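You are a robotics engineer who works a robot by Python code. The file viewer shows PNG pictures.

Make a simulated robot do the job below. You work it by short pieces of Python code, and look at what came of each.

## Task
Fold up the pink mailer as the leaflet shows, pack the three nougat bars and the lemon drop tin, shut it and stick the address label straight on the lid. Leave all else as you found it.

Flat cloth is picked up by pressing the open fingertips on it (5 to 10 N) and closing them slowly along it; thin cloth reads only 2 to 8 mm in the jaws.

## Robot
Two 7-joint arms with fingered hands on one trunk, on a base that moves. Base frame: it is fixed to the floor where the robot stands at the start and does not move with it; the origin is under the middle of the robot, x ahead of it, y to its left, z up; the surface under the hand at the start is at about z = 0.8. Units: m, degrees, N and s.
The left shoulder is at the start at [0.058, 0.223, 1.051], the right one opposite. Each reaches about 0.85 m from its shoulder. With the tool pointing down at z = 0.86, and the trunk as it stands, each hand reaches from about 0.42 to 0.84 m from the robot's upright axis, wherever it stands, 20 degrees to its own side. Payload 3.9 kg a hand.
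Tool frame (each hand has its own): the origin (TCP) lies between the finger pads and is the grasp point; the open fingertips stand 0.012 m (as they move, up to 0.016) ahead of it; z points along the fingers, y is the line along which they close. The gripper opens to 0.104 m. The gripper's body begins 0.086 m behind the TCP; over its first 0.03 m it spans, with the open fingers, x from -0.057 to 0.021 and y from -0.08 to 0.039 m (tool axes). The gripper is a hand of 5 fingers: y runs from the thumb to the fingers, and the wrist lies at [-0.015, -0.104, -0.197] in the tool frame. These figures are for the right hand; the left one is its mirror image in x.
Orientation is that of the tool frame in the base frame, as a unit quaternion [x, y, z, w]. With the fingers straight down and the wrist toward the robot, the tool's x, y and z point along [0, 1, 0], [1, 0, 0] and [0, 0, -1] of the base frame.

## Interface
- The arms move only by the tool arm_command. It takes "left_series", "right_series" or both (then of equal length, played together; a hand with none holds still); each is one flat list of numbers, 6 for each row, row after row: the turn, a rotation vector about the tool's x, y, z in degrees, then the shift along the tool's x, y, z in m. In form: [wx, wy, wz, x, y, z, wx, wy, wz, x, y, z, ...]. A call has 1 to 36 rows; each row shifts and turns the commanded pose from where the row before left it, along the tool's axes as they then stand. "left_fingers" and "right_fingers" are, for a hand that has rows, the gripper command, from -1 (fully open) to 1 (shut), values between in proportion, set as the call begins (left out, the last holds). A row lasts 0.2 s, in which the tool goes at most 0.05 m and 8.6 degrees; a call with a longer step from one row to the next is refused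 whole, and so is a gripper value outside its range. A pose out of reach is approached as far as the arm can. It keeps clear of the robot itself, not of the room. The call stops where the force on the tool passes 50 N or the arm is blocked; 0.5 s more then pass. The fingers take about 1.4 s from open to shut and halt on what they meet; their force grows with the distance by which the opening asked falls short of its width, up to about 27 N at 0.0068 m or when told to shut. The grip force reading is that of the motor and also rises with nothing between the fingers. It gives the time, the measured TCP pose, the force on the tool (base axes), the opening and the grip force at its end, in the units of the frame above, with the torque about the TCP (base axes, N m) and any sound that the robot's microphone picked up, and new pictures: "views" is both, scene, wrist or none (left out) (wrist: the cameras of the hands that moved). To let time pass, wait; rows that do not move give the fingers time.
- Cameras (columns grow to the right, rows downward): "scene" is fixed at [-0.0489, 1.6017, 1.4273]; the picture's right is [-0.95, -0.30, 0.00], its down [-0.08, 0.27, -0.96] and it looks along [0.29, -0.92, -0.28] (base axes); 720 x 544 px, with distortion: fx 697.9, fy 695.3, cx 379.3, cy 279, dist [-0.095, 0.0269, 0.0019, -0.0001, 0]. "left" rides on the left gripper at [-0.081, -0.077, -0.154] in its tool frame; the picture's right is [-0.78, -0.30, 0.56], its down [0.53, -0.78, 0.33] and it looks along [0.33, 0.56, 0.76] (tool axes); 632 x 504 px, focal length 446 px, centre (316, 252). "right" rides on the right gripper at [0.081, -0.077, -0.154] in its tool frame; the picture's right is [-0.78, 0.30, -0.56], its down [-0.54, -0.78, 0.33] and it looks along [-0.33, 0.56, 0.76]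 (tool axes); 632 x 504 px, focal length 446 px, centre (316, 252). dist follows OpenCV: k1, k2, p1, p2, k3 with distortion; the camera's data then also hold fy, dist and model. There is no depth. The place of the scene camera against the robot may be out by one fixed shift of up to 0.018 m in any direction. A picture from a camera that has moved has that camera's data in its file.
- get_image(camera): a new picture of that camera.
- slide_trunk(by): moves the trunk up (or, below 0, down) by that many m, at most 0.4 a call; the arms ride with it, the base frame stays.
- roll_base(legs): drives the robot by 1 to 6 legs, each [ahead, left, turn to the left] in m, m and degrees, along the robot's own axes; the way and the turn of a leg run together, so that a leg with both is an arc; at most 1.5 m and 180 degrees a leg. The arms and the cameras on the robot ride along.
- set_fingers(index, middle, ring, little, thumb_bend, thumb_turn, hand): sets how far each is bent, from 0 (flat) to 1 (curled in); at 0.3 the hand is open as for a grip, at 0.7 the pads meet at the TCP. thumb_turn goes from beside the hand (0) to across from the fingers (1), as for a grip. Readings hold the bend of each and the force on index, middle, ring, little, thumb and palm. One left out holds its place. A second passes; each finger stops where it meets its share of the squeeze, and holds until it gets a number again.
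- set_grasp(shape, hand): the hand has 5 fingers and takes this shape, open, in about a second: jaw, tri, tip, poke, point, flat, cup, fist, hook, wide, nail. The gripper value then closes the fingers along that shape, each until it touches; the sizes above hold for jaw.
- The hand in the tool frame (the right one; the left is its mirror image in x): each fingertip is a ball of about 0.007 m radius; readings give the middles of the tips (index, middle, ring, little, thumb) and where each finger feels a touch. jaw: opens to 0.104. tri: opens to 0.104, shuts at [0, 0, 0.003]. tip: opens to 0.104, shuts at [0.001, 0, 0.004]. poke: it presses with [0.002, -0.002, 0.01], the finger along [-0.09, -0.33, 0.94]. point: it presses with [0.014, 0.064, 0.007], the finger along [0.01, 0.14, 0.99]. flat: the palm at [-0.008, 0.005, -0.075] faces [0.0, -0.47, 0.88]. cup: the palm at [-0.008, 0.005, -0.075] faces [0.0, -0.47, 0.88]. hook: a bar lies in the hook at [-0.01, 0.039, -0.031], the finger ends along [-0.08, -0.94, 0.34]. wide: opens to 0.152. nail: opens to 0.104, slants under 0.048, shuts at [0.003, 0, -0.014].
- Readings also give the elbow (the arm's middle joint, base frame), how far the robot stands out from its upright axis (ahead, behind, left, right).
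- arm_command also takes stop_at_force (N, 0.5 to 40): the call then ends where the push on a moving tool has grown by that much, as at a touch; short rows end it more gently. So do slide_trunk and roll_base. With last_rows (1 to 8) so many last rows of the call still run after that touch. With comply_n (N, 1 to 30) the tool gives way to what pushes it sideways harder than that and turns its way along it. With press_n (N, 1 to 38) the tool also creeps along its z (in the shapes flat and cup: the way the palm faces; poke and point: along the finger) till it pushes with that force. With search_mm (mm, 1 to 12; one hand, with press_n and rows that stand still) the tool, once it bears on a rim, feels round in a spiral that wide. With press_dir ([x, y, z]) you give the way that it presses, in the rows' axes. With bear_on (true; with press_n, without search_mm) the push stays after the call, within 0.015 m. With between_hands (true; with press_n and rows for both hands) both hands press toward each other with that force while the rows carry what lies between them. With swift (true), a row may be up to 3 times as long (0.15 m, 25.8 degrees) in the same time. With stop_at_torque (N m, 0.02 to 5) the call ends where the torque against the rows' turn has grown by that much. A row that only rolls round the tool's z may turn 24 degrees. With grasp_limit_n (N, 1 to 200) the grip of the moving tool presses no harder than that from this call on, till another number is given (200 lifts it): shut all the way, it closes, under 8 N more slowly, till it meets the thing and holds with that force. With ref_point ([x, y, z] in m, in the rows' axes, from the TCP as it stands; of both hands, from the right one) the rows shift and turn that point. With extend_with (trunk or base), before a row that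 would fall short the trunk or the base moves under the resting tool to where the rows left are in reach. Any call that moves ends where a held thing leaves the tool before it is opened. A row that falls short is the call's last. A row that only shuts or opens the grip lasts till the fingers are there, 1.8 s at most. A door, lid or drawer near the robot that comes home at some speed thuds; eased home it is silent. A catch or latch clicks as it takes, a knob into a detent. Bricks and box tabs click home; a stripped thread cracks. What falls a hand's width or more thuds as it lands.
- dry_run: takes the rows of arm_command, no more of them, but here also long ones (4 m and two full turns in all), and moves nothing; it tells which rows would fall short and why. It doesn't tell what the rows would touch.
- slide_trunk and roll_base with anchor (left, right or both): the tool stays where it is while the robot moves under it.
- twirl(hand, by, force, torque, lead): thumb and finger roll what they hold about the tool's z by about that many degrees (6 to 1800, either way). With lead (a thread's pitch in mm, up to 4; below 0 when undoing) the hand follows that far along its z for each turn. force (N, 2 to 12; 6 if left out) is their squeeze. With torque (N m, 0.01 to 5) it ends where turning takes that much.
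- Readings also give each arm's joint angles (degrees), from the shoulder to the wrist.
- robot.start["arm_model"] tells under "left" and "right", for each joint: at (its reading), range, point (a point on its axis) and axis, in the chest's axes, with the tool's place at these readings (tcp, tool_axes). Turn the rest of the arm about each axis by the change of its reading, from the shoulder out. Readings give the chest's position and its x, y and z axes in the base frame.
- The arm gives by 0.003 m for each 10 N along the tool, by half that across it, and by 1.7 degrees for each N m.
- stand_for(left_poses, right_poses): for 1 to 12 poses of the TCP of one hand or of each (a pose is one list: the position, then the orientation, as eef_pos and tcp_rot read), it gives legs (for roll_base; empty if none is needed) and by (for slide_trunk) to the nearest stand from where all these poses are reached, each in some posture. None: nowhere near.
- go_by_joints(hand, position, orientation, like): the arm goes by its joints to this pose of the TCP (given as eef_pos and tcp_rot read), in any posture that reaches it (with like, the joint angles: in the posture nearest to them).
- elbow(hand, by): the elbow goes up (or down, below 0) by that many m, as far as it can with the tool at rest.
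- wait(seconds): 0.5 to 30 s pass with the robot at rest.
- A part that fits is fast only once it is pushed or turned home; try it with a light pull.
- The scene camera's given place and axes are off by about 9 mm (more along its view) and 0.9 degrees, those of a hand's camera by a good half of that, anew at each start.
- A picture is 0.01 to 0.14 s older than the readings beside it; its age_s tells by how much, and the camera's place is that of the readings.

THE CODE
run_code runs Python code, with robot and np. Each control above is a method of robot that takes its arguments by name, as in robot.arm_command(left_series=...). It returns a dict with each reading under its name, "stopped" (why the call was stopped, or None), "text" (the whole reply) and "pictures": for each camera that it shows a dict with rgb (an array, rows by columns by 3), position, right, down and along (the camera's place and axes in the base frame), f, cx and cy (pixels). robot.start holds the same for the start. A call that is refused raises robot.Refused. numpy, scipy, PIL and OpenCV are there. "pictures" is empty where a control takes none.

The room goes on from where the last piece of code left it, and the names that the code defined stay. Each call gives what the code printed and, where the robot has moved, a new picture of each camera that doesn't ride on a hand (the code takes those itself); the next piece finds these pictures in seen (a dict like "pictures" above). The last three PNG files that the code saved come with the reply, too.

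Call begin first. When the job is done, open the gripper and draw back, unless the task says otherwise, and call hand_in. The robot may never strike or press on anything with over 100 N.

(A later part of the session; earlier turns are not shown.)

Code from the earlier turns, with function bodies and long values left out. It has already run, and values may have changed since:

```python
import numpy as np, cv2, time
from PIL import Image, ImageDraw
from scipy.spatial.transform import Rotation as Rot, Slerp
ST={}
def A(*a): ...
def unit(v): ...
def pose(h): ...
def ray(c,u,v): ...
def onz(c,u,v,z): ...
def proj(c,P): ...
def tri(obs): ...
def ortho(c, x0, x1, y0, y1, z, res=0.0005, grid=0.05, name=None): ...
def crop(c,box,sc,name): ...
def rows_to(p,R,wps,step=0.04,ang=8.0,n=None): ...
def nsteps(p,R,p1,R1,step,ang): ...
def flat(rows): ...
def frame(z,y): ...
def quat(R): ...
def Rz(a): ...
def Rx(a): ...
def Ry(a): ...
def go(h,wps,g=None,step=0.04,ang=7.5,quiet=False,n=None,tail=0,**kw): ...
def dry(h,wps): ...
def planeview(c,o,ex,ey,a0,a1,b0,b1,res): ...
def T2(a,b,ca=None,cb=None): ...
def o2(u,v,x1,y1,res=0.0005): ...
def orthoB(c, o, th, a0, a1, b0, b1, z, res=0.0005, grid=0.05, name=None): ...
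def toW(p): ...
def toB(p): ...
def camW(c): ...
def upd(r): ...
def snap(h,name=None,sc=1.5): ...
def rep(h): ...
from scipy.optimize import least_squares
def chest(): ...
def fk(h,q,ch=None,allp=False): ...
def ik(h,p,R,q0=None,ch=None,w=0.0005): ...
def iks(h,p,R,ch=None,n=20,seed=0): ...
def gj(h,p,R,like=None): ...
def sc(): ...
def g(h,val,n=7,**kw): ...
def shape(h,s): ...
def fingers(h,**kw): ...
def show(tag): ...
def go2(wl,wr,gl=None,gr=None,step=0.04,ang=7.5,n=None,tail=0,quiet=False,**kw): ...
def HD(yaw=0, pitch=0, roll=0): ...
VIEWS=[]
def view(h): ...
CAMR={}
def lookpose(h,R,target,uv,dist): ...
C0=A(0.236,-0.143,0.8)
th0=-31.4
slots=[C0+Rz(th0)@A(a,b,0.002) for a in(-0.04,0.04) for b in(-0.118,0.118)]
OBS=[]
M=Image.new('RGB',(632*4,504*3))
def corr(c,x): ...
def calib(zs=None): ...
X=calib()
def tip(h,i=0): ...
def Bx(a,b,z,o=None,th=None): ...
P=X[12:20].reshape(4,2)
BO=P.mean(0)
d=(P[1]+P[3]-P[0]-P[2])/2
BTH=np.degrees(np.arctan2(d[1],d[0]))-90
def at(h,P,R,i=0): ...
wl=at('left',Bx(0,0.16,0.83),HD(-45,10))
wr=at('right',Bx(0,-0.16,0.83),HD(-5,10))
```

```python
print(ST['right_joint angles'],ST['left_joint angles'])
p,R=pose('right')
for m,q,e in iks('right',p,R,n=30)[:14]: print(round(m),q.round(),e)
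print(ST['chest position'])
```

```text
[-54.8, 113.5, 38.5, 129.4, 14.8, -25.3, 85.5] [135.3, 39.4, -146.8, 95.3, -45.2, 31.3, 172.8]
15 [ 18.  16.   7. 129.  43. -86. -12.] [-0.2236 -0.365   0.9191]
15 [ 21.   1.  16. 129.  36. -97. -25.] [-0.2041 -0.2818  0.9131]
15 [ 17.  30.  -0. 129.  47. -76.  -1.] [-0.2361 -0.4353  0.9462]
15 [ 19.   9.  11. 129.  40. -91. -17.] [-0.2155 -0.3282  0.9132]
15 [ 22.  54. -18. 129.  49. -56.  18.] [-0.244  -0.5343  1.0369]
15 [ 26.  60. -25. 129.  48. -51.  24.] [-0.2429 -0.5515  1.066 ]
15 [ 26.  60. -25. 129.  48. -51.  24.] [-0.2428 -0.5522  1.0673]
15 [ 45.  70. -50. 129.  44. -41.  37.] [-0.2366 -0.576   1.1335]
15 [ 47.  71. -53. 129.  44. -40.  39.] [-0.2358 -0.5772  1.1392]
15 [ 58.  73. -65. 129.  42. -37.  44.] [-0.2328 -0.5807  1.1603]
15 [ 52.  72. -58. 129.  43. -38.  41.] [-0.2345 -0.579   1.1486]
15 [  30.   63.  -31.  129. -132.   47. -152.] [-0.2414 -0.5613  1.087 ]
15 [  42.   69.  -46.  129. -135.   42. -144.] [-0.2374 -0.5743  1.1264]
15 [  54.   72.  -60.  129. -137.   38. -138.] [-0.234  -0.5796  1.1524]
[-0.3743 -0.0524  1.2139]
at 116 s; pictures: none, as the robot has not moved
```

```python
def trygj(h,p,R,like):
    try: gj(h,p,R,like); print(ST[h+'_joint angles']); return True
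    except robot.Refused as e: print(h,e); return False
pl,Rl=A(0.15,0.12,1.0),HD(-25,15); pr,Rr=A(0.15,-0.25,1.0),HD(20,15)
ql=ik('left',pl,Rl,[40,35,-30,100,70,-70,10]); qr=ik('right',pr,Rr,[40,35,-30,100,70,-70,10])
print(ql[:3],ql[3][3],qr[:3],qr[3][3])
trygj('left',pl,Rl,ql[0]); trygj('right',pr,Rr,qr[0])
```

```text
(array([ 36.7573,  40.5586, -29.0808, 117.8096,  42.2261, -71.9406,  19.6425]), np.float64(1.9858274790534117e-07), np.float64(0.00012882851712743494)) [-0.1747  0.3788  1.0164] (array([ 33.4892,  43.584 , -25.4314, 119.2988,  40.6107, -72.2484,  22.7281]), np.float64(2.2636156985819822e-07), np.float64(0.00014127931612692215)) [-0.1873 -0.4925  1.0192]
left p [0.1496 0.1197 0.9997] z [ 0.24 -0.11 -0.97] y [ 0.88 -0.41  0.26] F [ 0.22 -0.18 -0.3 ] gap 0.0001 ff [0.0, 0.1, 0.0, 0.0, 0.0, 0.1] elb [-0.18  0.39  1.03] stop: None
[38.7, 43.4, -32.0, 118.1, 43.4, -69.7, 22.1]
right p [ 0.1501 -0.2502  0.9997] z [ 0.24  0.09 -0.97] y [0.91 0.33 0.25] F [-0.29 -0.13 -0.6 ] gap 0.0 ff [0.0, 0.1, 0.0, 0.0, 0.0, 0.0] elb [-0.18 -0.5   1.03] stop: None
[36.6, 45.9, -29.1, 119.4, 41.7, -71.3, 25.8]
at 124 s; pictures: scene
```

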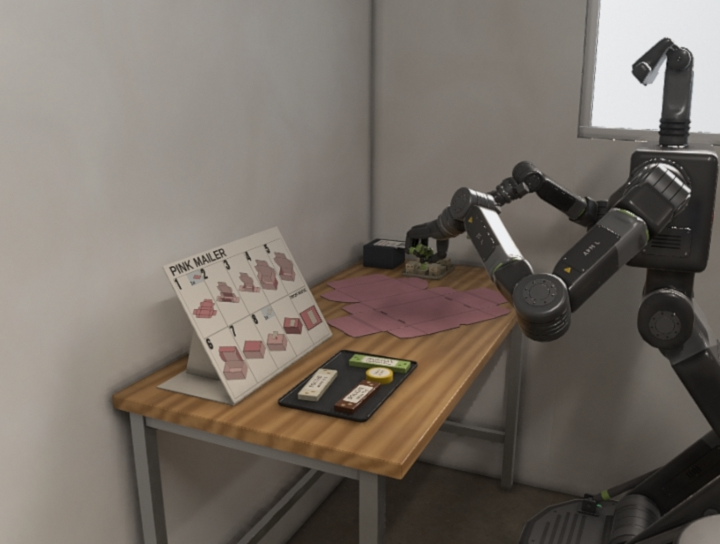

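```python
wl=at('left',Bx(0,0.16,0.83),HD(-40,10)); wr=at('right',Bx(0,-0.16,0.83),HD(-5,10))
print(dry('left',wl).split('\n')[0]);print(dry('right',wr).split('\n')[0])
go2(wl,wr,tail=1)
def touch(h,d,dist,F=2,step=0.003,**kw):
    p,R=pose(h); r=go(h,(p+unit(d)*dist,R),step=step,stop_at_force=F,**kw); return r
for h in('left','right'):
    touch(h,[0,0,-1],0.03); print(tip(h),ST[h+'_fingertips'][0])
```

```text
every row is in reach
every row is in reach
left p [ 0.3166 -0.0079  0.8333] z [ 0.13 -0.11 -0.98] y [ 0.75 -0.63  0.18] F [0.24 0.53 0.3 ] gap 0.0001 ff [0.0, 0.1, 0.1, 0.0, 0.0, 0.0] elb [-0.06  0.2   1.03] stop: None
right p [ 0.1518 -0.2835  0.8316] z [ 0.18 -0.02 -0.98] y [ 0.98 -0.08  0.18] F [ 0.17 -0.59  0.  ] gap 0.0 ff [0.0, 0.1, 0.0, 0.1, 0.1, 0.0] elb [-0.23 -0.46  0.96] stop: None
left p [ 0.3162 -0.0078  0.8131] z [ 0.13 -0.11 -0.98] y [ 0.75 -0.63  0.18] F [-0.96 -0.41  0.8 ] gap 0.0001 ff [1.2, 0.0, 0.0, 0.0, 0.1, 0.0] elb [-0.07  0.19  1.03] stop: stopped in row 9 (left hand): the force on the tool changed by as much as was asked; the commanded pose now lies on the row's line, as far along as the tool got
[ 0.3149 -0.01    0.8101] [-0.0025, -0.0001, 0.003]
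right p [ 0.1491 -0.2838  0.8126] z [ 0.18 -0.02 -0.98] y [ 0.98 -0.08  0.18] F [-0.74 -0.58  2.4 ] gap 0.0 ff [2.1, 0.1, 0.0, 0.1, 0.1, 0.1] elb [-0.24 -0.45  0.95] stop: stopped in row 9 (right hand): the force on the tool changed by as much as was asked; the commanded pose now lies on the row's line, as far along as the tool got
[ 0.1496 -0.2802  0.8101] [0.0036, -0.0003, 0.0025]
at 130 s; pictures: scene
```

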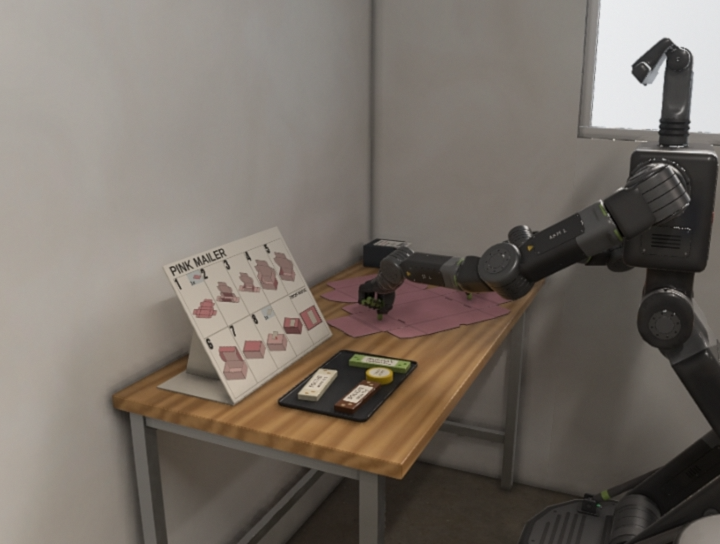

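```python
X=calib(0.801); CAL={'left':X[:6],'right':X[6:12]}
def snap(h,name=None,sc=1.5):
    c=corr(camW(robot.get_image(camera=h)['pictures'][h]),CAL[h])
    if name:
        I=Image.fromarray(c['rgb']); I.resize((int(I.width*sc),int(I.height*sc)),Image.LANCZOS).save(name)
    return c
def drag(o0,o1,dth,n,F=4,turn=0.5):
    o0=A(o0[0],o0[1],0); o1=A(o1[0],o1[1],0); W={}
    for h in('left','right'):
        p,R=pose(h); t=tip(h); off=R.T@(t-p); W[h]=[]
        for s in np.linspace(0,1,n+1)[1:]:
            Rr=Rz(dth*s*turn)@R; tt=o0+(o1-o0)*s+Rz(dth*s)@(t-o0); W[h].append((tt-Rr@off,Rr))
    pl,Rl=pose('left'); pr,Rr=pose('right')
    L=[[0]*6]*3+rows_to(pl,Rl,W['left'],n=[1]*n); Q=[[0]*6]*3+rows_to(pr,Rr,W['right'],n=[1]*n)
    print(robot.dry_run(left_series=flat(L),right_series=flat(Q))['text'].split('\n')[0])
    r=upd(robot.arm_command(left_series=flat(L),right_series=flat(Q),press_n=F)); rep('left');rep('right'); return r
r=drag(BO,(0.10,-0.12),-BTH,24)
print(tip('left'),tip('right'))
cl=snap('left','a.png');cr=snap('right','b.png')
```

```text
rms before 4.007833488520799 after 0.7332883376812802
[ 0.0025  0.0006 -0.0035  0.0051  0.0118  0.0052 -0.0004  0.0027  0.0042 -0.0002 -0.0064  0.0014  0.1385 -0.222   0.2587 -0.0264  0.208  -0.2643  0.3282
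 -0.0691  0.8006]
every row is in reach
left p [0.0971 0.0416 0.812 ] z [ 0.16 -0.07 -0.98] y [ 0.9  -0.4   0.18] F [-0.14 -1.42  0.7 ] gap 0.0001 ff [1.9, 0.2, 0.1, 0.1, 0.1, 0.0] elb [-0.24  0.32  0.93] stop: None
right p [ 0.0999 -0.2828  0.8128] z [ 0.18  0.03 -0.98] y [0.97 0.19 0.18] F [ 0.3  -0.87  0.3 ] gap 0.0 ff [0.6, 0.0, 0.0, 0.1, 0.1, 0.0] elb [-0.28 -0.5   0.98] stop: None
[0.0953 0.0397 0.8084] [ 0.094  -0.2796  0.8116]
at 136 s; pictures: scene, a.png, b.png
```

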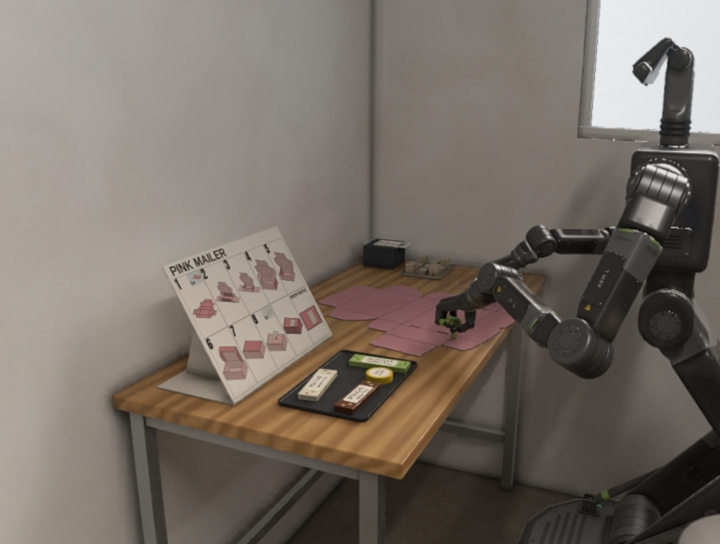

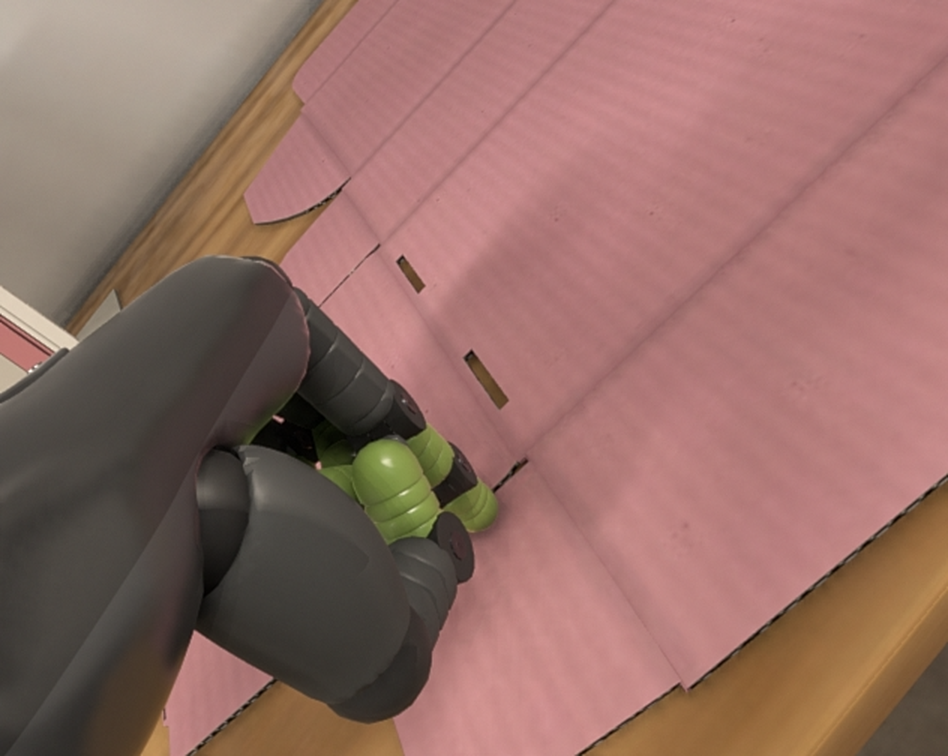

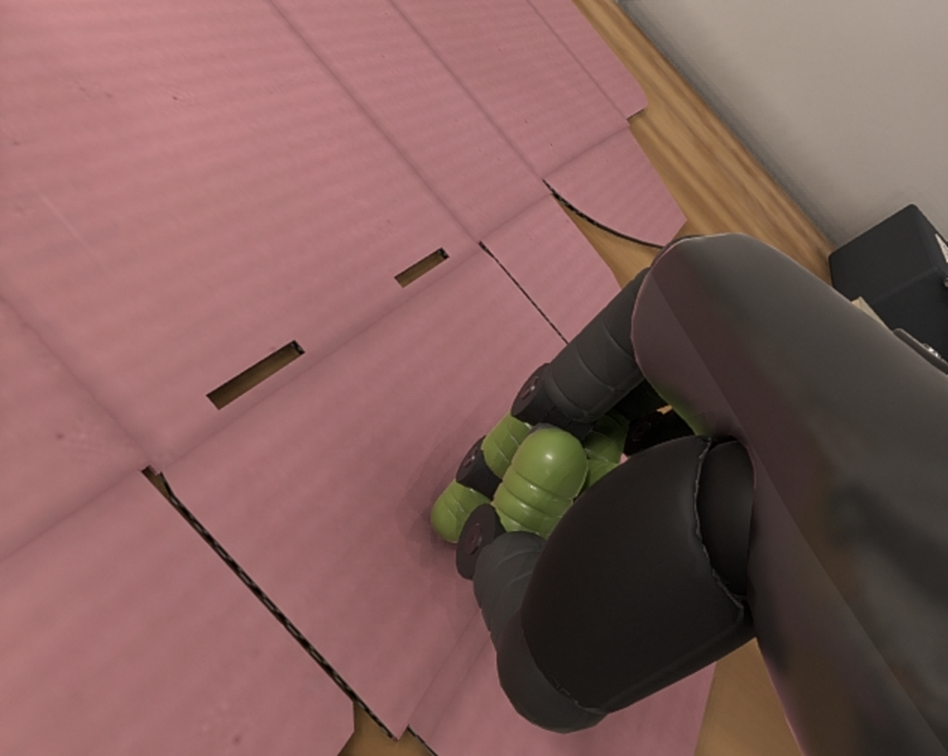

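```python
def oz(c,u,v,z=0.802,s=1.5): return onz(c,u/s,v/s,z)
pts=[oz(cl,487,378,.801),oz(cl,411,273,.801),oz(cr,256,375,.801),oz(cr,422,267,.801)]
print(np.array(pts))
def fitpose(model,meas):
    m=np.array(model,float)[:,:2]; q=np.array(meas)[:,:2]; mc,qc=m.mean(0),q.mean(0)
    H=(m-mc).T@(q-qc); th=np.degrees(np.arctan2(H[0,1]-H[1,0],H[0,0]+H[1,1])); o=qc-Rz(th)[:2,:2]@mc
    print('fit',o,round(th,2),'res',np.abs(m@Rz(th)[:2,:2].T+o-q).max().round(4)); return o,th
BO,BTH=fitpose([(-.04,.116),(.04,.116),(-.04,-.116),(.04,-.116)],pts)
print(ST['text'])
```

```text
[[ 0.1343  0.009   0.801 ]
 [ 0.2143 -0.0053  0.801 ]
 [ 0.0914 -0.2162  0.801 ]
 [ 0.1728 -0.2307  0.801 ]]
fit [ 0.1532 -0.1108] -10.55 res 0.0016
time: 136.4
left_eef_pos: [0.2519, 0.0307, 0.812]
left_tcp_rot: [0.864, 0.496, 0.044, 0.077]
left_ft_force: [-0.3, -1.4, 0.7]
left_moment: [0.0, 0.0, 0.02]
left_finger_gap: 0.0001
left_gripper_force: 0.1
left_shape: poke
left_bend: [0.71, 0.93, 0.95, 0.96, 1.0, 1.0]
left_finger forces: [1.9, 0.2, 0.1, 0.1, 0.1, 0.0]
left_fingertips: [[-0.0024, -0.0015, 0.0034], [0.0085, -0.0044, -0.0466], [0.0255, -0.007, -0.0547], [0.0371, -0.0079, -0.0622], [-0.0063, -0.0031, -0.0408]]
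left_touch: [[-0.0027, -0.0009, 0.0086], -, -, -, -]
left_joint angles: [17.8, 28.5, -40.0, 110.9, 15.2, -59.7, 24.5]
left_elbow: [-0.0503, 0.34, 0.931]
right_eef_pos: [0.2192, -0.292, 0.8128]
right_tcp_rot: [0.675, 0.732, 0.067, 0.063]
right_ft_force: [0.2, -0.9, 0.3]
right_moment: [0.01, 0.0, -0.02]
right_finger_gap: 0.0
right_gripper_force: 0.0
right_shape: poke
right_bend: [0.74, 0.93, 0.95, 0.96, 1.0, 1.0]
right_finger forces: [0.6, 0.0, 0.0, 0.1, 0.1, 0.0]
right_fingertips: [[0.0042, -0.0054, 0.0002], [-0.0096, -0.0036, -0.0466], [-0.0248, -0.0072, -0.0553], [-0.0367, -0.0095, -0.062], [0.0055, -0.0028, -0.0406]]
right_touch: [[0.0074, -0.0052, 0.0079], -, -, -, -]
right_joint angles: [11.6, 46.8, -33.1, 113.9, 17.8, -52.7, 37.5]
right_elbow: [-0.1787, -0.4716, 0.9841]
left joints allow a turn about the tool's z of: [220.0, -80.0]
right joints allow a turn about the tool's z of: [120.0, -220.0]
trunk travel left (down, up): [-0.325, 0.067]
robot x, y, heading: [-0.2038, -0.0148, -6.0]
stands out: [0.491, 0.352, 0.443, 0.536]
chest position: [-0.2294, -0.0108, 1.2095]
chest axes: [[0.9945, -0.1037, -0.0175], [0.1037, 0.9946, 0.0007], [0.0173, -0.0025, 0.9998]]
at 136 s; pictures: none, as the robot has not moved
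```

```python
def up(h,d=0.03,**kw):
    p,R=pose(h); return go(h,(p+A(0,0,d),R),**kw)
def up2(d=0.04,**kw):
    pl,Rl=pose('left');pr,Rr=pose('right'); return go2((pl+A(0,0,d),Rl),(pr+A(0,0,d),Rr),**kw)
up2(0.05,quiet=True)
shape('left','jaw');shape('right','jaw')
go2((Bx(0,0.16,0.83),HD(-25,0)),(Bx(0,-0.16,0.83),HD(5,0)),gl=-0.1,gr=-0.1,tail=4)
for h in('left','right'):
    touch(h,[0,0,-1],0.03); print([tip(h,i) for i in (0,1,2,4)])
def drag(o0,o1,dth,n,F=8,turn=1.0):
    o0=A(o0[0],o0[1],0); o1=A(o1[0],o1[1],0); W={}
    for h in('left','right'):
        p,R=pose(h); W[h]=[(o0+(o1-o0)*s+Rz(dth*s)@(p-o0),Rz(dth*s*turn)@R) for s in np.linspace(0,1,n+1)[1:]]
    pl,Rl=pose('left'); pr,Rr=pose('right')
    L=[[0]*6]*5+rows_to(pl,Rl,W['left'],n=[1]*n); Q=[[0]*6]*5+rows_to(pr,Rr,W['right'],n=[1]*n)
    print(robot.dry_run(left_series=flat(L),right_series=flat(Q))['text'].split('\n')[0])
    r=upd(robot.arm_command(left_series=flat(L),right_series=flat(Q),press_n=F)); rep('left');rep('right'); return r
r=drag(BO,(0.10,-0.12),-BTH,20)
up2(0.12,quiet=True)
cl=snap('left');cr=snap('right')
ortho(cl,-0.1,0.5,-0.45,0.25,0.802,res=0.0006,name='a.png');ortho(cr,-0.1,0.5,-0.45,0.25,0.802,res=0.0006,name='b.png')
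```

```text
left p [0.1828 0.0463 0.8289] z [-0.  0. -1.] y [ 0.91 -0.42 -0.  ] F [-0.02  0.2   0.1 ] gap 0.0565 ff [0.0, 0.1, 0.1, 0.1, 0.0, 0.1] elb [-0.14  0.28  0.97] stop: None
right p [ 0.1261 -0.2672  0.8293] z [-0.  0. -1.] y [ 1.    0.09 -0.  ] F [-0.04  0.4  -0.5 ] gap 0.0565 ff [0.1, 0.1, 0.0, 0.1, 0.1, 0.1] elb [-0.22 -0.47  0.98] stop: None
left p [0.1819 0.046  0.8148] z [ 0.  0. -1.] y [ 0.91 -0.42  0.  ] F [-0.29 -0.13  1.4 ] gap 0.0565 ff [0.0, 0.9, 0.0, 0.1, 0.1, 0.0] elb [-0.15  0.28  0.96] stop: stopped in row 7 (left hand): the force on the tool changed by as much as was asked; the commanded pose now lies on the row's line, as far along as the tool got
[array([0.2115, 0.0262, 0.8106]), array([0.22  , 0.041 , 0.8111]), array([0.2263, 0.056 , 0.815 ]), array([0.1494, 0.0614, 0.8125])]
right p [ 0.124  -0.2675  0.8154] z [ 0.  0. -1.] y [1.   0.09 0.  ] F [ 0.12 -0.19  0.9 ] gap 0.0571 ff [0.1, 0.8, 0.1, 0.0, 0.0, 0.0] elb [-0.22 -0.47  0.97] stop: stopped in row 8 (right hand): the force on the tool changed by as much as was asked; the commanded pose now lies on the row's line, as far along as the tool got
[array([ 0.1593, -0.2587,  0.8115]), array([ 0.1608, -0.2755,  0.8112]), array([ 0.1633, -0.2912,  0.8155]), array([ 0.088 , -0.2706,  0.812 ])]
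every row is in reach
left p [0.101  0.0369 0.815 ] z [ 0.01  0.   -1.  ] y [ 0.97 -0.25  0.01] F [ 4.21 -0.74  9.4 ] gap 0.058 ff [0.0, 2.5, 0.0, 0.1, 8.3, 0.0] elb [-0.21  0.28  0.93] stop: None
right p [ 0.1021 -0.2805  0.8147] z [ 0.01  0.   -1.  ] y [0.96 0.27 0.01] F [2.08 0.33 8.5 ] gap 0.0542 ff [0.6, 0.7, 0.0, 0.0, 6.8, 0.0] elb [-0.24 -0.5   0.99] stop: None
at 152 s; pictures: scene, a.png, b.png
```

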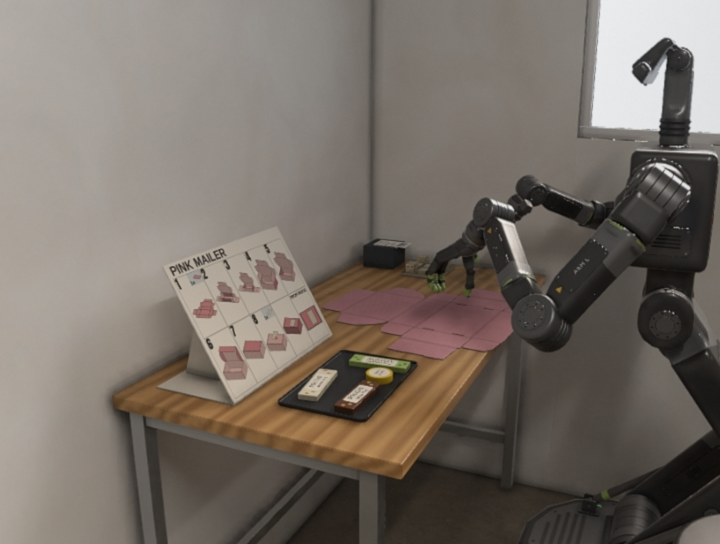

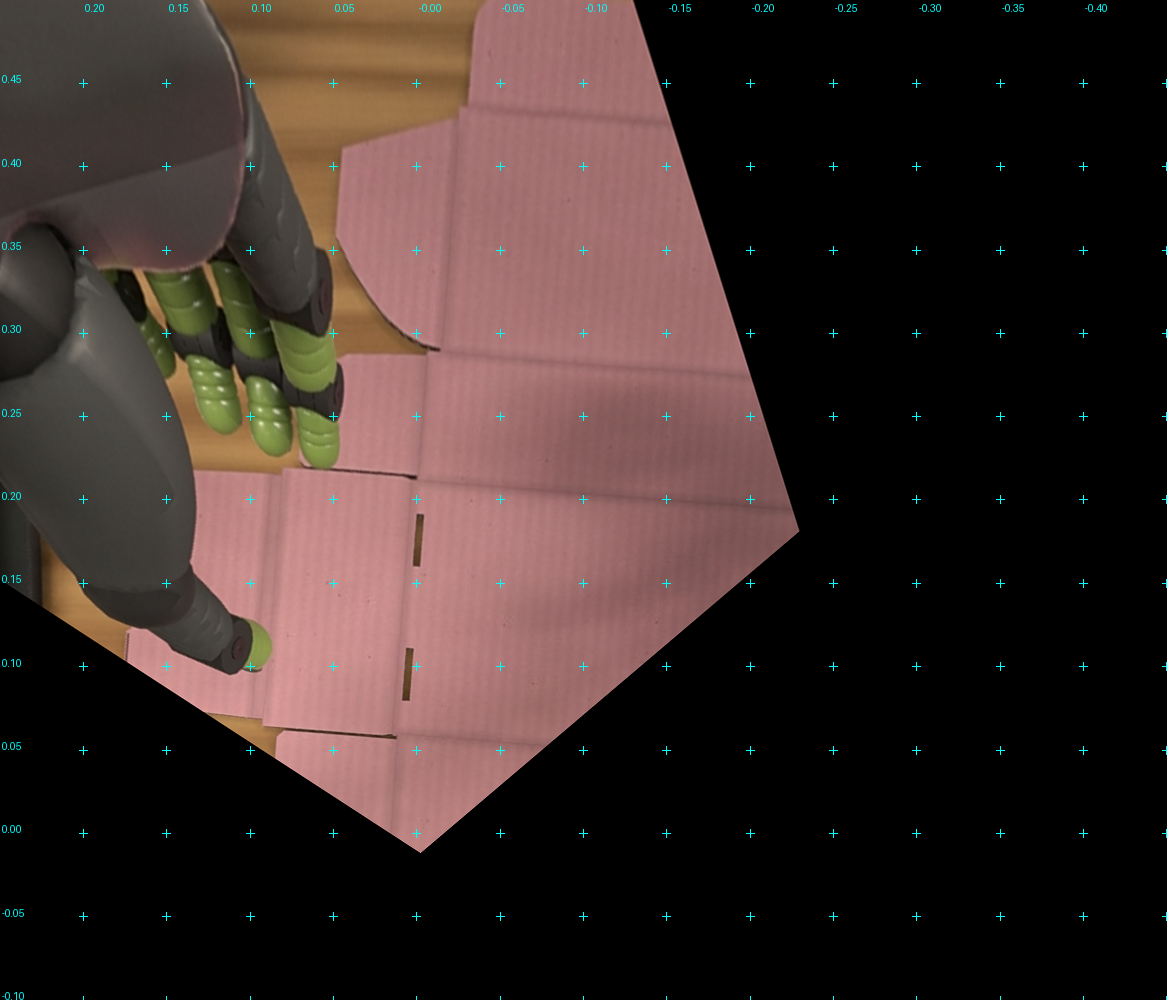

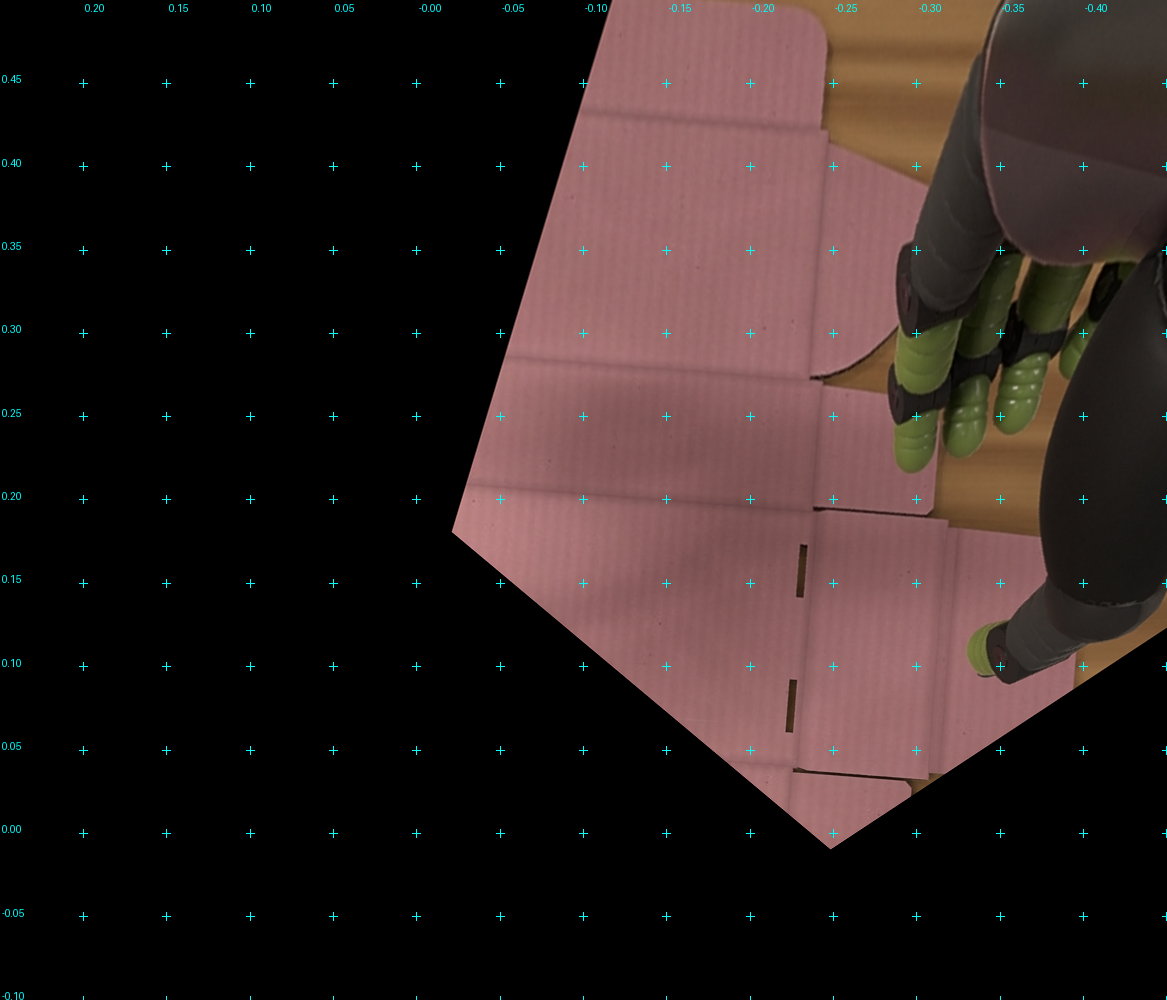

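```python
SLOTS=[(-.0402,.1150),(.0402,.1150),(-.0402,-.1150),(.0402,-.1150)]
def findslots(cams,o,th,win=0.025):
    model=[];meas=[]
    for c in cams:
        for a,b in SLOTS:
            P=Bx(a,b,0.801,o,th); u,v=proj(c,P)
            if not(10<u<622 and 10<v<494): continue
            res=0.0005; I=np.array(orthoB(c,P,th,-win-0.012,win+0.012,-win,win,0.801,res,grid=0)).astype(float)
            bl=I[...,2]; pink=(I[...,0]>I[...,1]*1.2)&(I[...,2]>I[...,1]*0.85)
            if pink.mean()<0.3: continue
            med=np.median(bl[pink]); m=((bl<med*0.68)).astype(np.uint8); n,lab,st,cen=cv2.connectedComponentsWithStats(m)
            for k in range(1,n):
                if 350<st[k,4]<800 and 54<st[k,3]<72 and st[k,2]<28:
                    meas.append(Bx(win+0.012-cen[k][1]*res,win-cen[k][0]*res,0,P,th)); model.append((a,b)); break
    print(len(model),'slots'); return fitpose(model,meas) if len(model)>=2 else None
BO,BTH=findslots([cl,cr],(0.126,-0.113),-4.6)
go2((Bx(0,0.16,0.822),HD(-20,0)),(Bx(0,-0.16,0.822),HD(10,0)),tail=1,quiet=True)
for h in('left','right'): touch(h,[0,0,-1],0.03,quiet=True)
r=drag(BO,(BO[0]-0.04,-0.12),-BTH*1.3,16,F=6)
up2(0.12,quiet=True)
cl=snap('left');cr=snap('right')
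BO,BTH=findslots([cl,cr],(0.10,-0.118),0)
```

```text
4 slots
fit [ 0.127  -0.1126] -4.64 res 0.0007
every row is in reach
left p [0.0842 0.0439 0.8146] z [ 0.01  0.   -1.  ] y [ 0.97 -0.24  0.01] F [1.89 1.11 4.1 ] gap 0.0513 ff [3.0, 1.2, 0.1, 0.0, 2.4, 0.1] elb [-0.23  0.29  0.93] stop: None
right p [ 0.0929 -0.2778  0.8149] z [ 0.  0. -1.] y [0.96 0.28 0.  ] F [1.54 0.67 5.9 ] gap 0.0564 ff [0.0, 2.3, 0.0, 0.0, 2.9, 0.0] elb [-0.24 -0.5   0.99] stop: None
4 slots
fit [ 0.1178 -0.1125] -2.84 res 0.0006
at 163 s; pictures: scene
```

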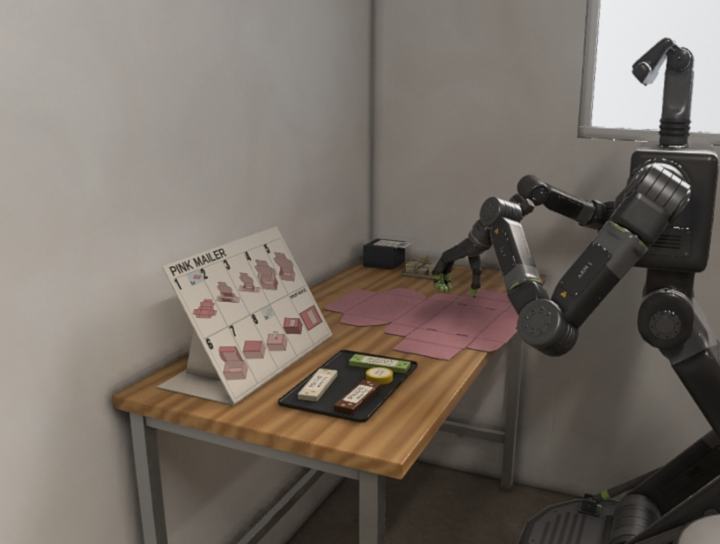

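```python
shape('right','flat'); g('right',-1,3); print(ST['right_fingertips'],ST['right_bend'])
def hingepath(H,u0,n0,r,phis,rad=0.008):
    # H hinge point, u0 panel direction at phi=0, n0 direction it moves to; finger on the back side
    out=[]
    for ph in phis:
        c,s=np.cos(np.radians(ph)),np.sin(np.radians(ph)); u=u0*c+n0*s; n=-u0*s+n0*c
        out.append(H+r*u-rad*n)
    return out
def dirB(a,b,z=0): return Rz(BTH)@A(a,b,z)
H=Bx(-0.076,-0.03,0.801)
for yaw,pit,roll in[(0,28,0),(20,28,0),(35,28,0),(20,20,0)]:
    R=HD(yaw,pit,roll)
    for P in [H+dirB(-0.10,0,-0.012)]+hingepath(H,dirB(-1,0),A(0,0,1),0.06,[0,60,120]):
        p,_=at('right',P,R,1); q,e,a,pts=ik('right',p,R); print(yaw,pit,P,q.round(),round(e,3),pts[3])
```

```text
[[0.012, 0.0969, -0.0248], [-0.0107, 0.1055, -0.0188], [-0.0336, 0.0974, -0.0244], [-0.0548, 0.0749, -0.036], [0.0405, 0.0571, -0.0467]] [0.01, 0.0, 0.0, 0.01, 0.32, 0.0]
0 28 [-0.0595 -0.1338  0.789 ] [ -2.  32. -85. 111. -66. -82.  98.] 0.0 [-0.3495 -0.4311  0.9224]
0 28 [-0.0196 -0.1358  0.793 ] [ -1.  32. -79. 112. -62. -77.  95.] 0.0 [-0.3395 -0.4306  0.9218]
0 28 [ 0.0035 -0.1369  0.849 ] [ -2.  32. -72. 122. -58. -77.  83.] 0.0 [-0.3436 -0.4336  0.9235]
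0 28 [ 0.0634 -0.1399  0.857 ] [  1.  30. -64. 120. -49. -72.  77.] 0.0 [-0.3242 -0.4231  0.9181]
20 28 [-0.0595 -0.1338  0.789 ] [-10.  46. -72. 116. -71. -52.  97.] 0.0 [-0.3751 -0.4983  0.9732]
20 28 [-0.0196 -0.1358  0.793 ] [ -8.  45. -67. 116. -65. -48.  93.] 0.0 [-0.3641 -0.4954  0.969 ]
20 28 [ 0.0035 -0.1369  0.849 ] [-26.  36. -38. 127. -46. -34.  61.] 0.0 [-0.4435 -0.4584  0.9607]
20 28 [ 0.0634 -0.1399  0.857 ] [-22.  26. -27. 124. -19. -30.  33.] 0.0 [-0.4354 -0.4104  0.929 ]
35 28 [-0.0595 -0.1338  0.789 ] [-39.  32. -22. 116.  10.  -2.  -2.] 0.0 [-0.5013 -0.4445  0.9836]
35 28 [-0.0196 -0.1358  0.793 ] [-32.  34. -24. 115.  10.  -6.   2.] 0.0 [-0.4685 -0.4517  0.9681]
35 28 [ 0.0035 -0.1369  0.849 ] [-29.  38. -23. 125.   8. -16.  10.] 0.0 [-0.4517 -0.4713  0.9745]
35 28 [ 0.0634 -0.1399  0.857 ] [-16.  41. -28. 121.  12. -20.  14.] 0.0 [-0.3896 -0.4833  0.9627]
20 20 [-0.0595 -0.1338  0.789 ] [-18.  45. -60. 124. -55. -48.  79.] 0.0 [-0.4044 -0.4955  0.9774]
20 20 [-0.0196 -0.1358  0.793 ] [-19.  41. -50. 124. -45. -43.  68.] 0.0 [-0.4109 -0.48    0.9656]
20 20 [ 0.0035 -0.1369  0.849 ] [-21.  39. -42. 133. -29. -46.  51.] 0.0 [-0.4177 -0.4725  0.9617]
20 20 [ 0.0634 -0.1399  0.857 ] [ -7.  41. -44. 130. -18. -50.  50.] 0.0 [-0.3537 -0.4791  0.9542]
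at 164 s; pictures: scene
```

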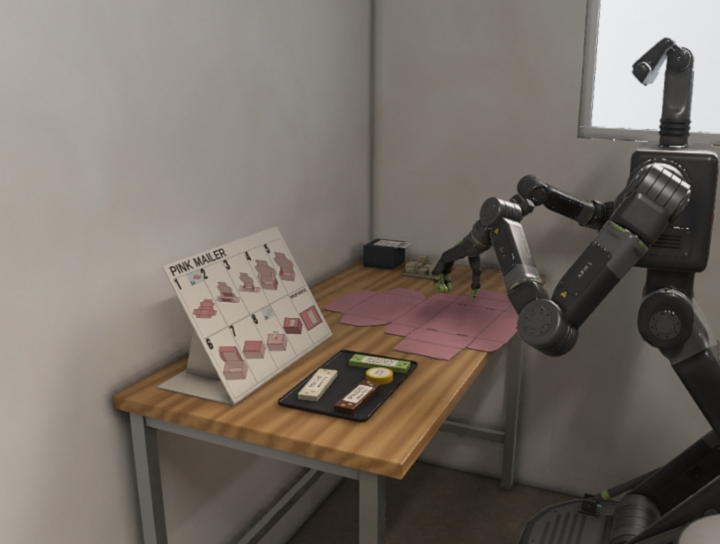

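```python
Rh=HD(-60,0)
go('left',(Bx(0.025,0.06,0.85),Rh),g=0.85,tail=2); print(ST['left_fingertips'])
Rf=HD(25,24)
P0=H+dirB(-0.10,0,-0.014)
wp=[at('right',P0+A(0,-0.03,0.10),Rf,1),at('right',P0,Rf,1)]+[at('right',P,Rf,1) for P in hingepath(H,dirB(-1,0),A(0,0,1),0.06,[0,30,60,90,120])]
print(dry('right',wp))
```

```text
left p [ 0.1455 -0.0545  0.8513] z [-0. -0. -1.] y [ 0.5  -0.86  0.  ] F [-0.33  0.27 -0.2 ] gap 0.0066 ff [0.0, 0.0, 0.0, 0.0, 0.0, 0.1] elb [-0.12  0.23  0.97] stop: None
[[-0.0053, 0.0117, 0.0043], [0.0114, 0.0108, 0.004], [0.0262, 0.0114, 0.0002], [0.0421, 0.0129, -0.0128], [0.0006, -0.0119, 0.0023]]
right hand would fall short: row 1 (row 1: joint 4 at its end (1 is at the shoulder); short by 0.115 m and 11.0 degrees; another posture of the arm reaches the last pose; with extend_with the robot looks for a place from which the rows are in reach)
right fingertips at the last pose, as now bent (base frame): [[0.179, -0.128, 0.859], [0.198, -0.146, 0.858], [0.195, -0.17, 0.859], [0.178, -0.199, 0.861], [0.128, -0.114, 0.864]]
at 166 s; pictures: scene
```

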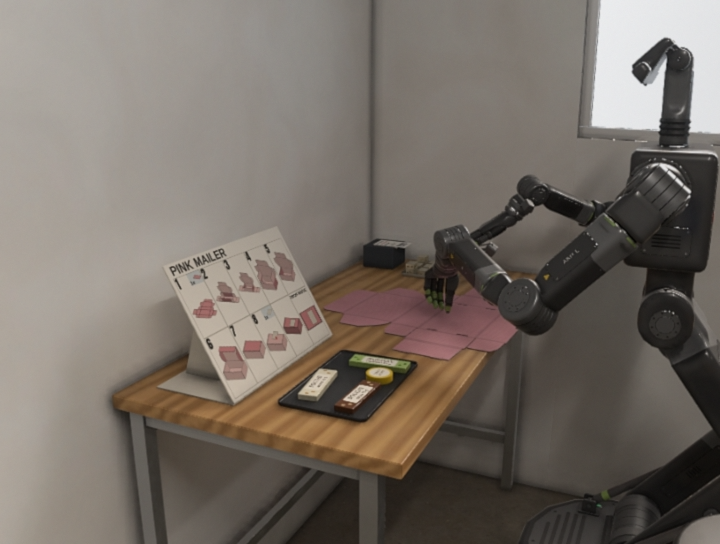

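```python
r=upd(robot.roll_base(legs=[[-0.06,0,0]],stop_at_force=15)); print(r['stopped'],ST['robot x, y, heading'])
go('left',(Bx(0.025,0.06,0.825),Rh))
wp=[at('right',P0+A(0,-0.03,0.06),Rf,1),at('right',P0,Rf,1)]+[at('right',P,Rf,1) for P in hingepath(H,dirB(-1,0),A(0,0,1),0.06,[0,30,60,90,120])]
t=dry('right',wp);print(t)
if t.startswith('every'):
    go('right',wp[:2],tail=1); print(tip('right',1),ST['right_joint angles'])
cl=snap('left','a.png');cr=snap('right','b.png')
```

```text
None [-0.415  -0.0519  0.3893]
left p [ 0.1459 -0.0551  0.8268] z [-0.  0. -1.] y [ 0.5  -0.86 -0.  ] F [0.34 0.54 0.3 ] gap 0.0067 ff [0.0, 0.0, 0.0, 0.1, 0.0, 0.1] elb [-0.15  0.21  0.99] stop: None
every row is in reach
right fingertips at the last pose, as now bent (base frame): [[0.181, -0.128, 0.859], [0.199, -0.146, 0.857], [0.197, -0.17, 0.858], [0.18, -0.199, 0.86], [0.13, -0.115, 0.863]]
right p [-0.1444 -0.1605  0.7284] z [ 0.36  0.17 -0.92] y [0.83 0.39 0.4 ] F [ 0.63 -0.23 -0.1 ] gap 0.0962 ff [0.0, 0.0, 0.0, 0.0, 0.0, 0.0] elb [-0.51 -0.44  0.95] stop: None
[-0.0593 -0.1325  0.7881] [-27.7, 31.2, -31.3, 118.3, -30.6, -22.5, 44.6]
at 172 s; pictures: scene, a.png, b.png
```

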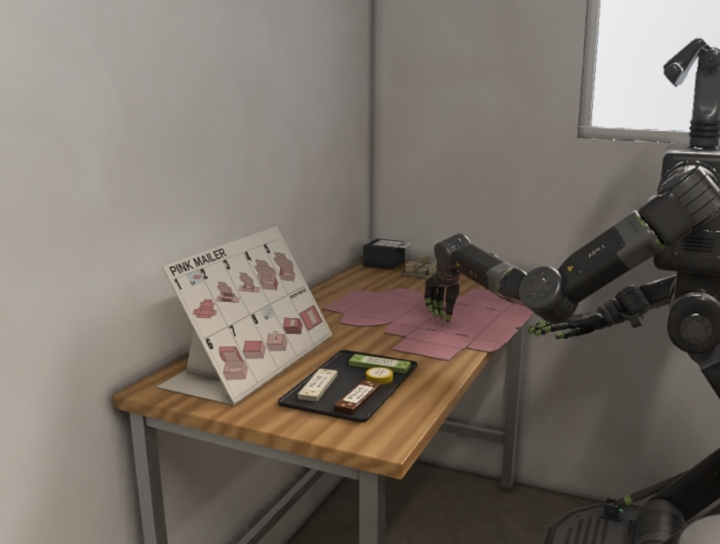

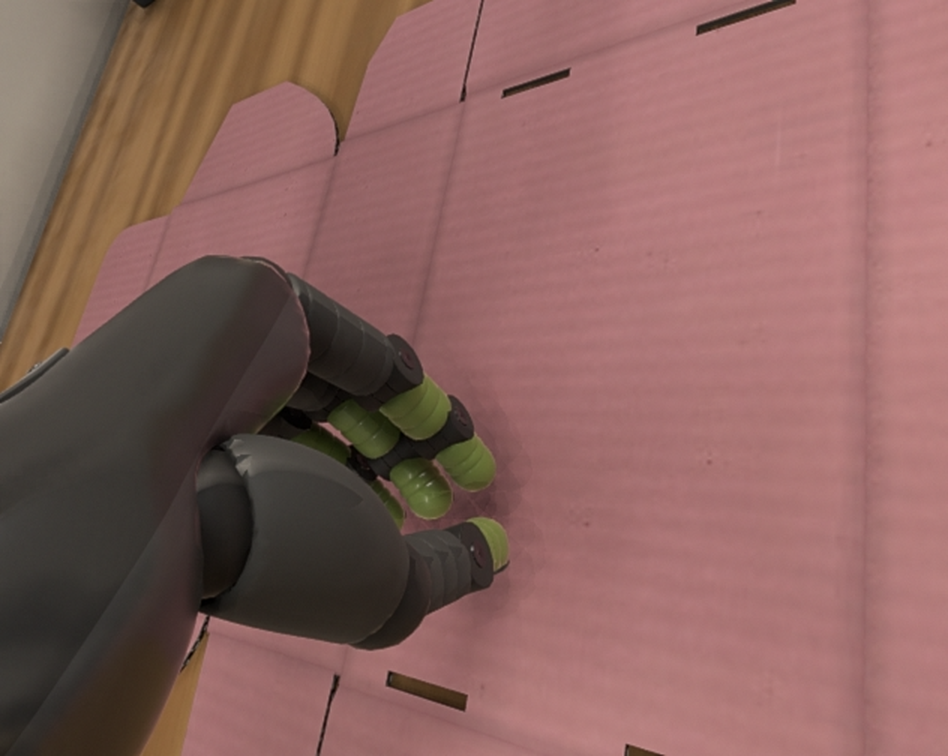

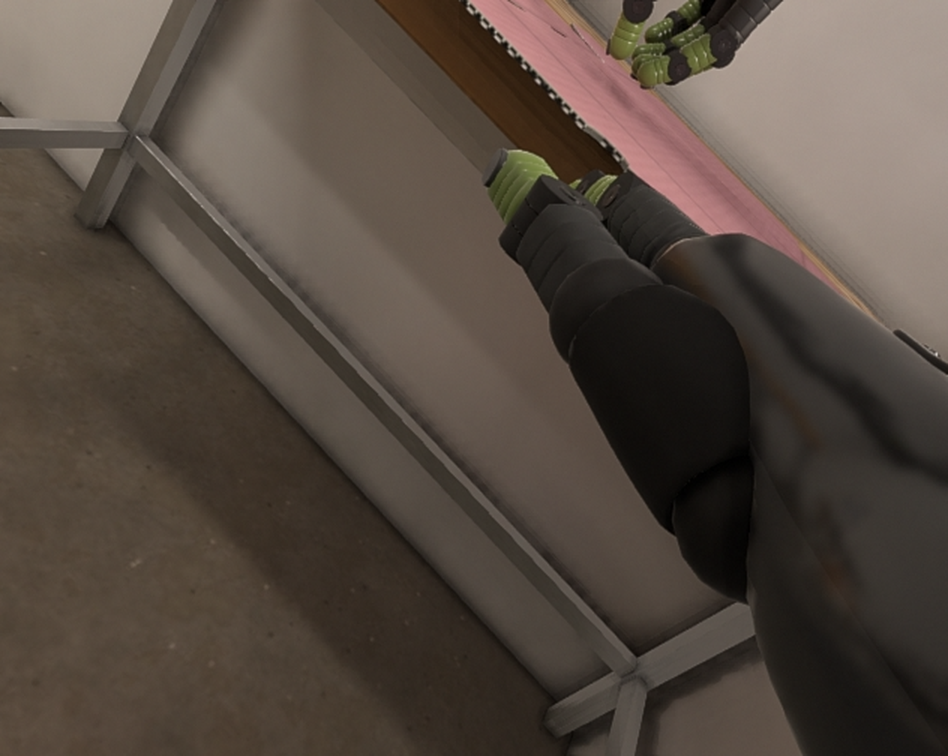

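```python
def hold(h,F=7):
    touch(h,[0,0,-1],0.04,F=2,quiet=True)
    r=upd(robot.arm_command(**{h+'_series':[0.0]*6*5},press_n=F,bear_on=True)); rep(h); return r
hold('left')
def tipgo(h,Ps,R,i=1,step=0.01,**kw):
    if isinstance(Ps,np.ndarray) and Ps.ndim==1: Ps=[Ps]
    off=TIPOFF.get(h) if TIPOFF.get(h) is not None else np.array(ST[h+'_fingertips'][i])
    Rs=R if isinstance(R,list) else [R]*len(Ps)
    r=go(h,[(np.array(P)-Ri@off,Ri) for P,Ri in zip(Ps,Rs)],step=step,**kw); return r
TIPOFF={'right':np.array(ST['right_fingertips'][1])}
tipgo('right',H+dirB(-0.062,0,-0.013),Rf,stop_at_force=4)
for ph in ([0,10,20,30],[40,50,60]):
    tipgo('right',hingepath(H,dirB(-1,0),A(0,0,1),0.062,ph),Rf,tail=3,stop_at_force=8); print(tip('right',1),ST.get('right_mean force'),ST['left_ft_force'])
cl=snap('left','a.png');cr=snap('right','b.png')
```

```text
left p [ 0.145  -0.0544  0.8133] z [ 0.01 -0.   -1.  ] y [ 0.5  -0.86  0.  ] F [-0.02 -0.71  2.7 ] gap 0.0091 ff [5.7, 0.0, 0.1, 0.0, 0.1, 0.0] elb [-0.15  0.2   0.99] stop: None
right p [-0.1065 -0.1646  0.7289] z [ 0.36  0.17 -0.92] y [0.83 0.39 0.4 ] F [-1.85  0.4  -1.3 ] gap 0.0962 ff [0.1, 0.1, 1.6, 0.1, 0.0, 0.1] elb [-0.48 -0.44  0.94] stop: None
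right p [-0.1024 -0.1634  0.7649] z [ 0.37  0.17 -0.91] y [0.83 0.39 0.41] F [-1.46 -1.37 -3.2 ] gap 0.0962 ff [0.0, 2.9, 0.0, 0.0, 0.0, 0.1] elb [-0.47 -0.46  0.95] stop: None
[-0.0172 -0.1354  0.827 ] [-1.69, -1.13, -3.0] [-0.42  1.97  7.7 ]
right p [-0.0834 -0.1644  0.789 ] z [ 0.37  0.17 -0.91] y [0.83 0.39 0.41] F [-3.56 -1.5  -3.2 ] gap 0.0962 ff [0.0, 4.7, 0.1, 0.0, 0.1, 0.0] elb [-0.45 -0.47  0.95] stop: None
[ 0.0014 -0.1352  0.8483] [-3.38, -0.8, -3.62] [ 4.6  -2.51  7.3 ]
at 183 s; pictures: scene, a.png, b.png
```

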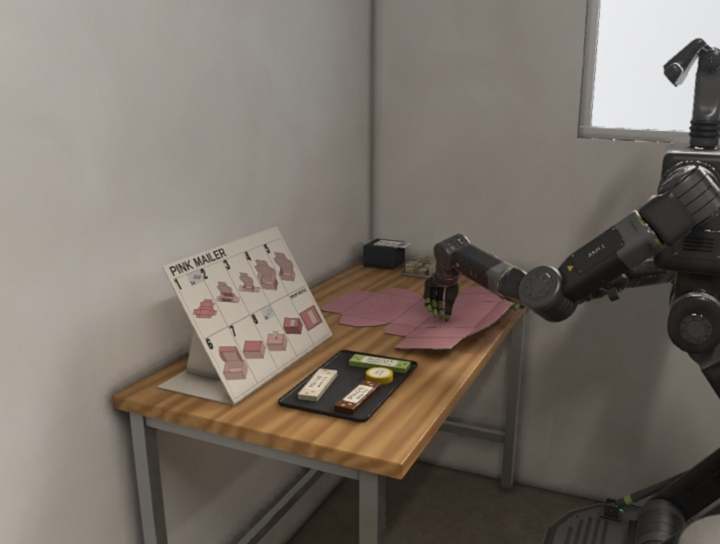

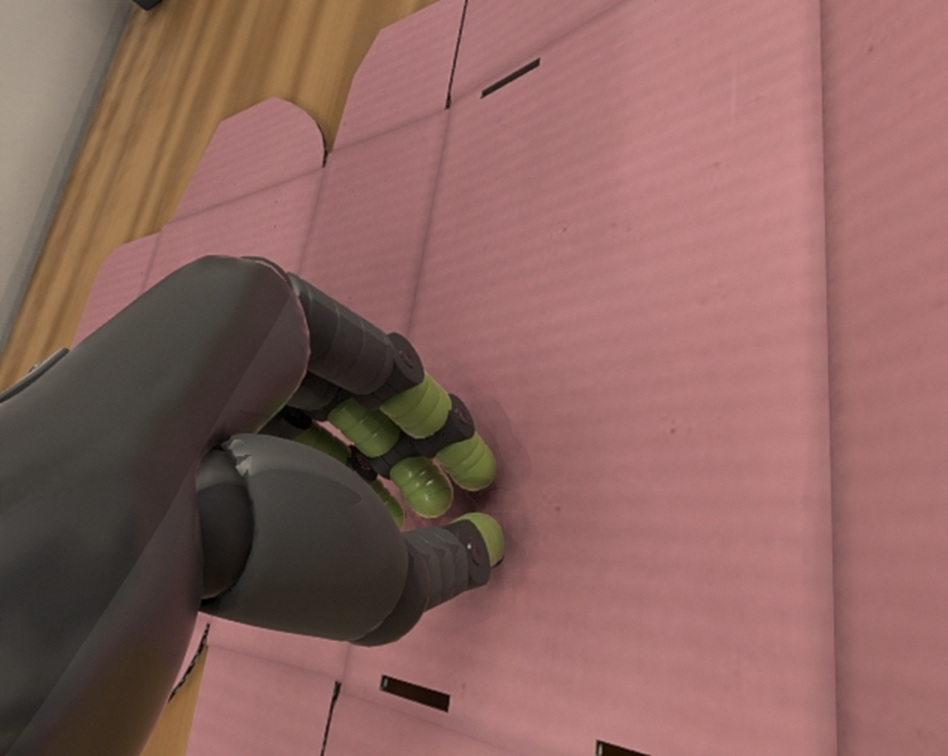

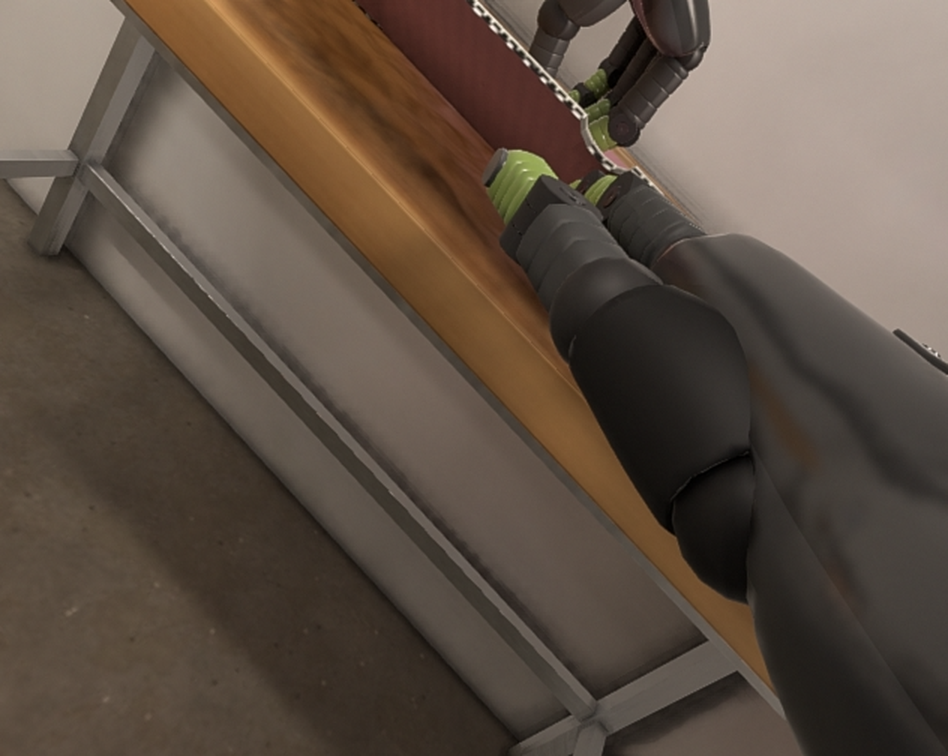

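```python
tipgo('right',hingepath(H,dirB(-1,0),A(0,0,1),0.062,[45,30,15,0])+[H+dirB(-0.064,0,-0.014)],Rf,tail=2)
cr=snap('right','b.png')
up('left',0.05)
cl=snap('left','a.png')
BO,BTH=findslots([cl],BO,BTH)
S=sc(); crop(S,(340,240,580,380),5,'c.png')
```

```text
right p [-0.1074 -0.1625  0.7262] z [ 0.37  0.17 -0.91] y [0.83 0.39 0.41] F [-0.55 -0.46 -0.5 ] gap 0.0962 ff [0.1, 0.0, 0.0, 0.0, 0.1, 0.0] elb [-0.48 -0.44  0.94] stop: None
left p [ 0.145  -0.0522  0.8619] z [ 0.01  0.   -1.  ] y [ 0.5  -0.86  0.  ] F [-0.43  0.25  0.1 ] gap 0.0076 ff [0.0, 0.0, 0.0, 0.0, 0.0, 0.0] elb [-0.15  0.21  1.  ] stop: None
3 slots
fit [ 0.1201 -0.1128] -0.83 res 0.0007
at 186 s; pictures: scene, b.png, a.png, c.png
```

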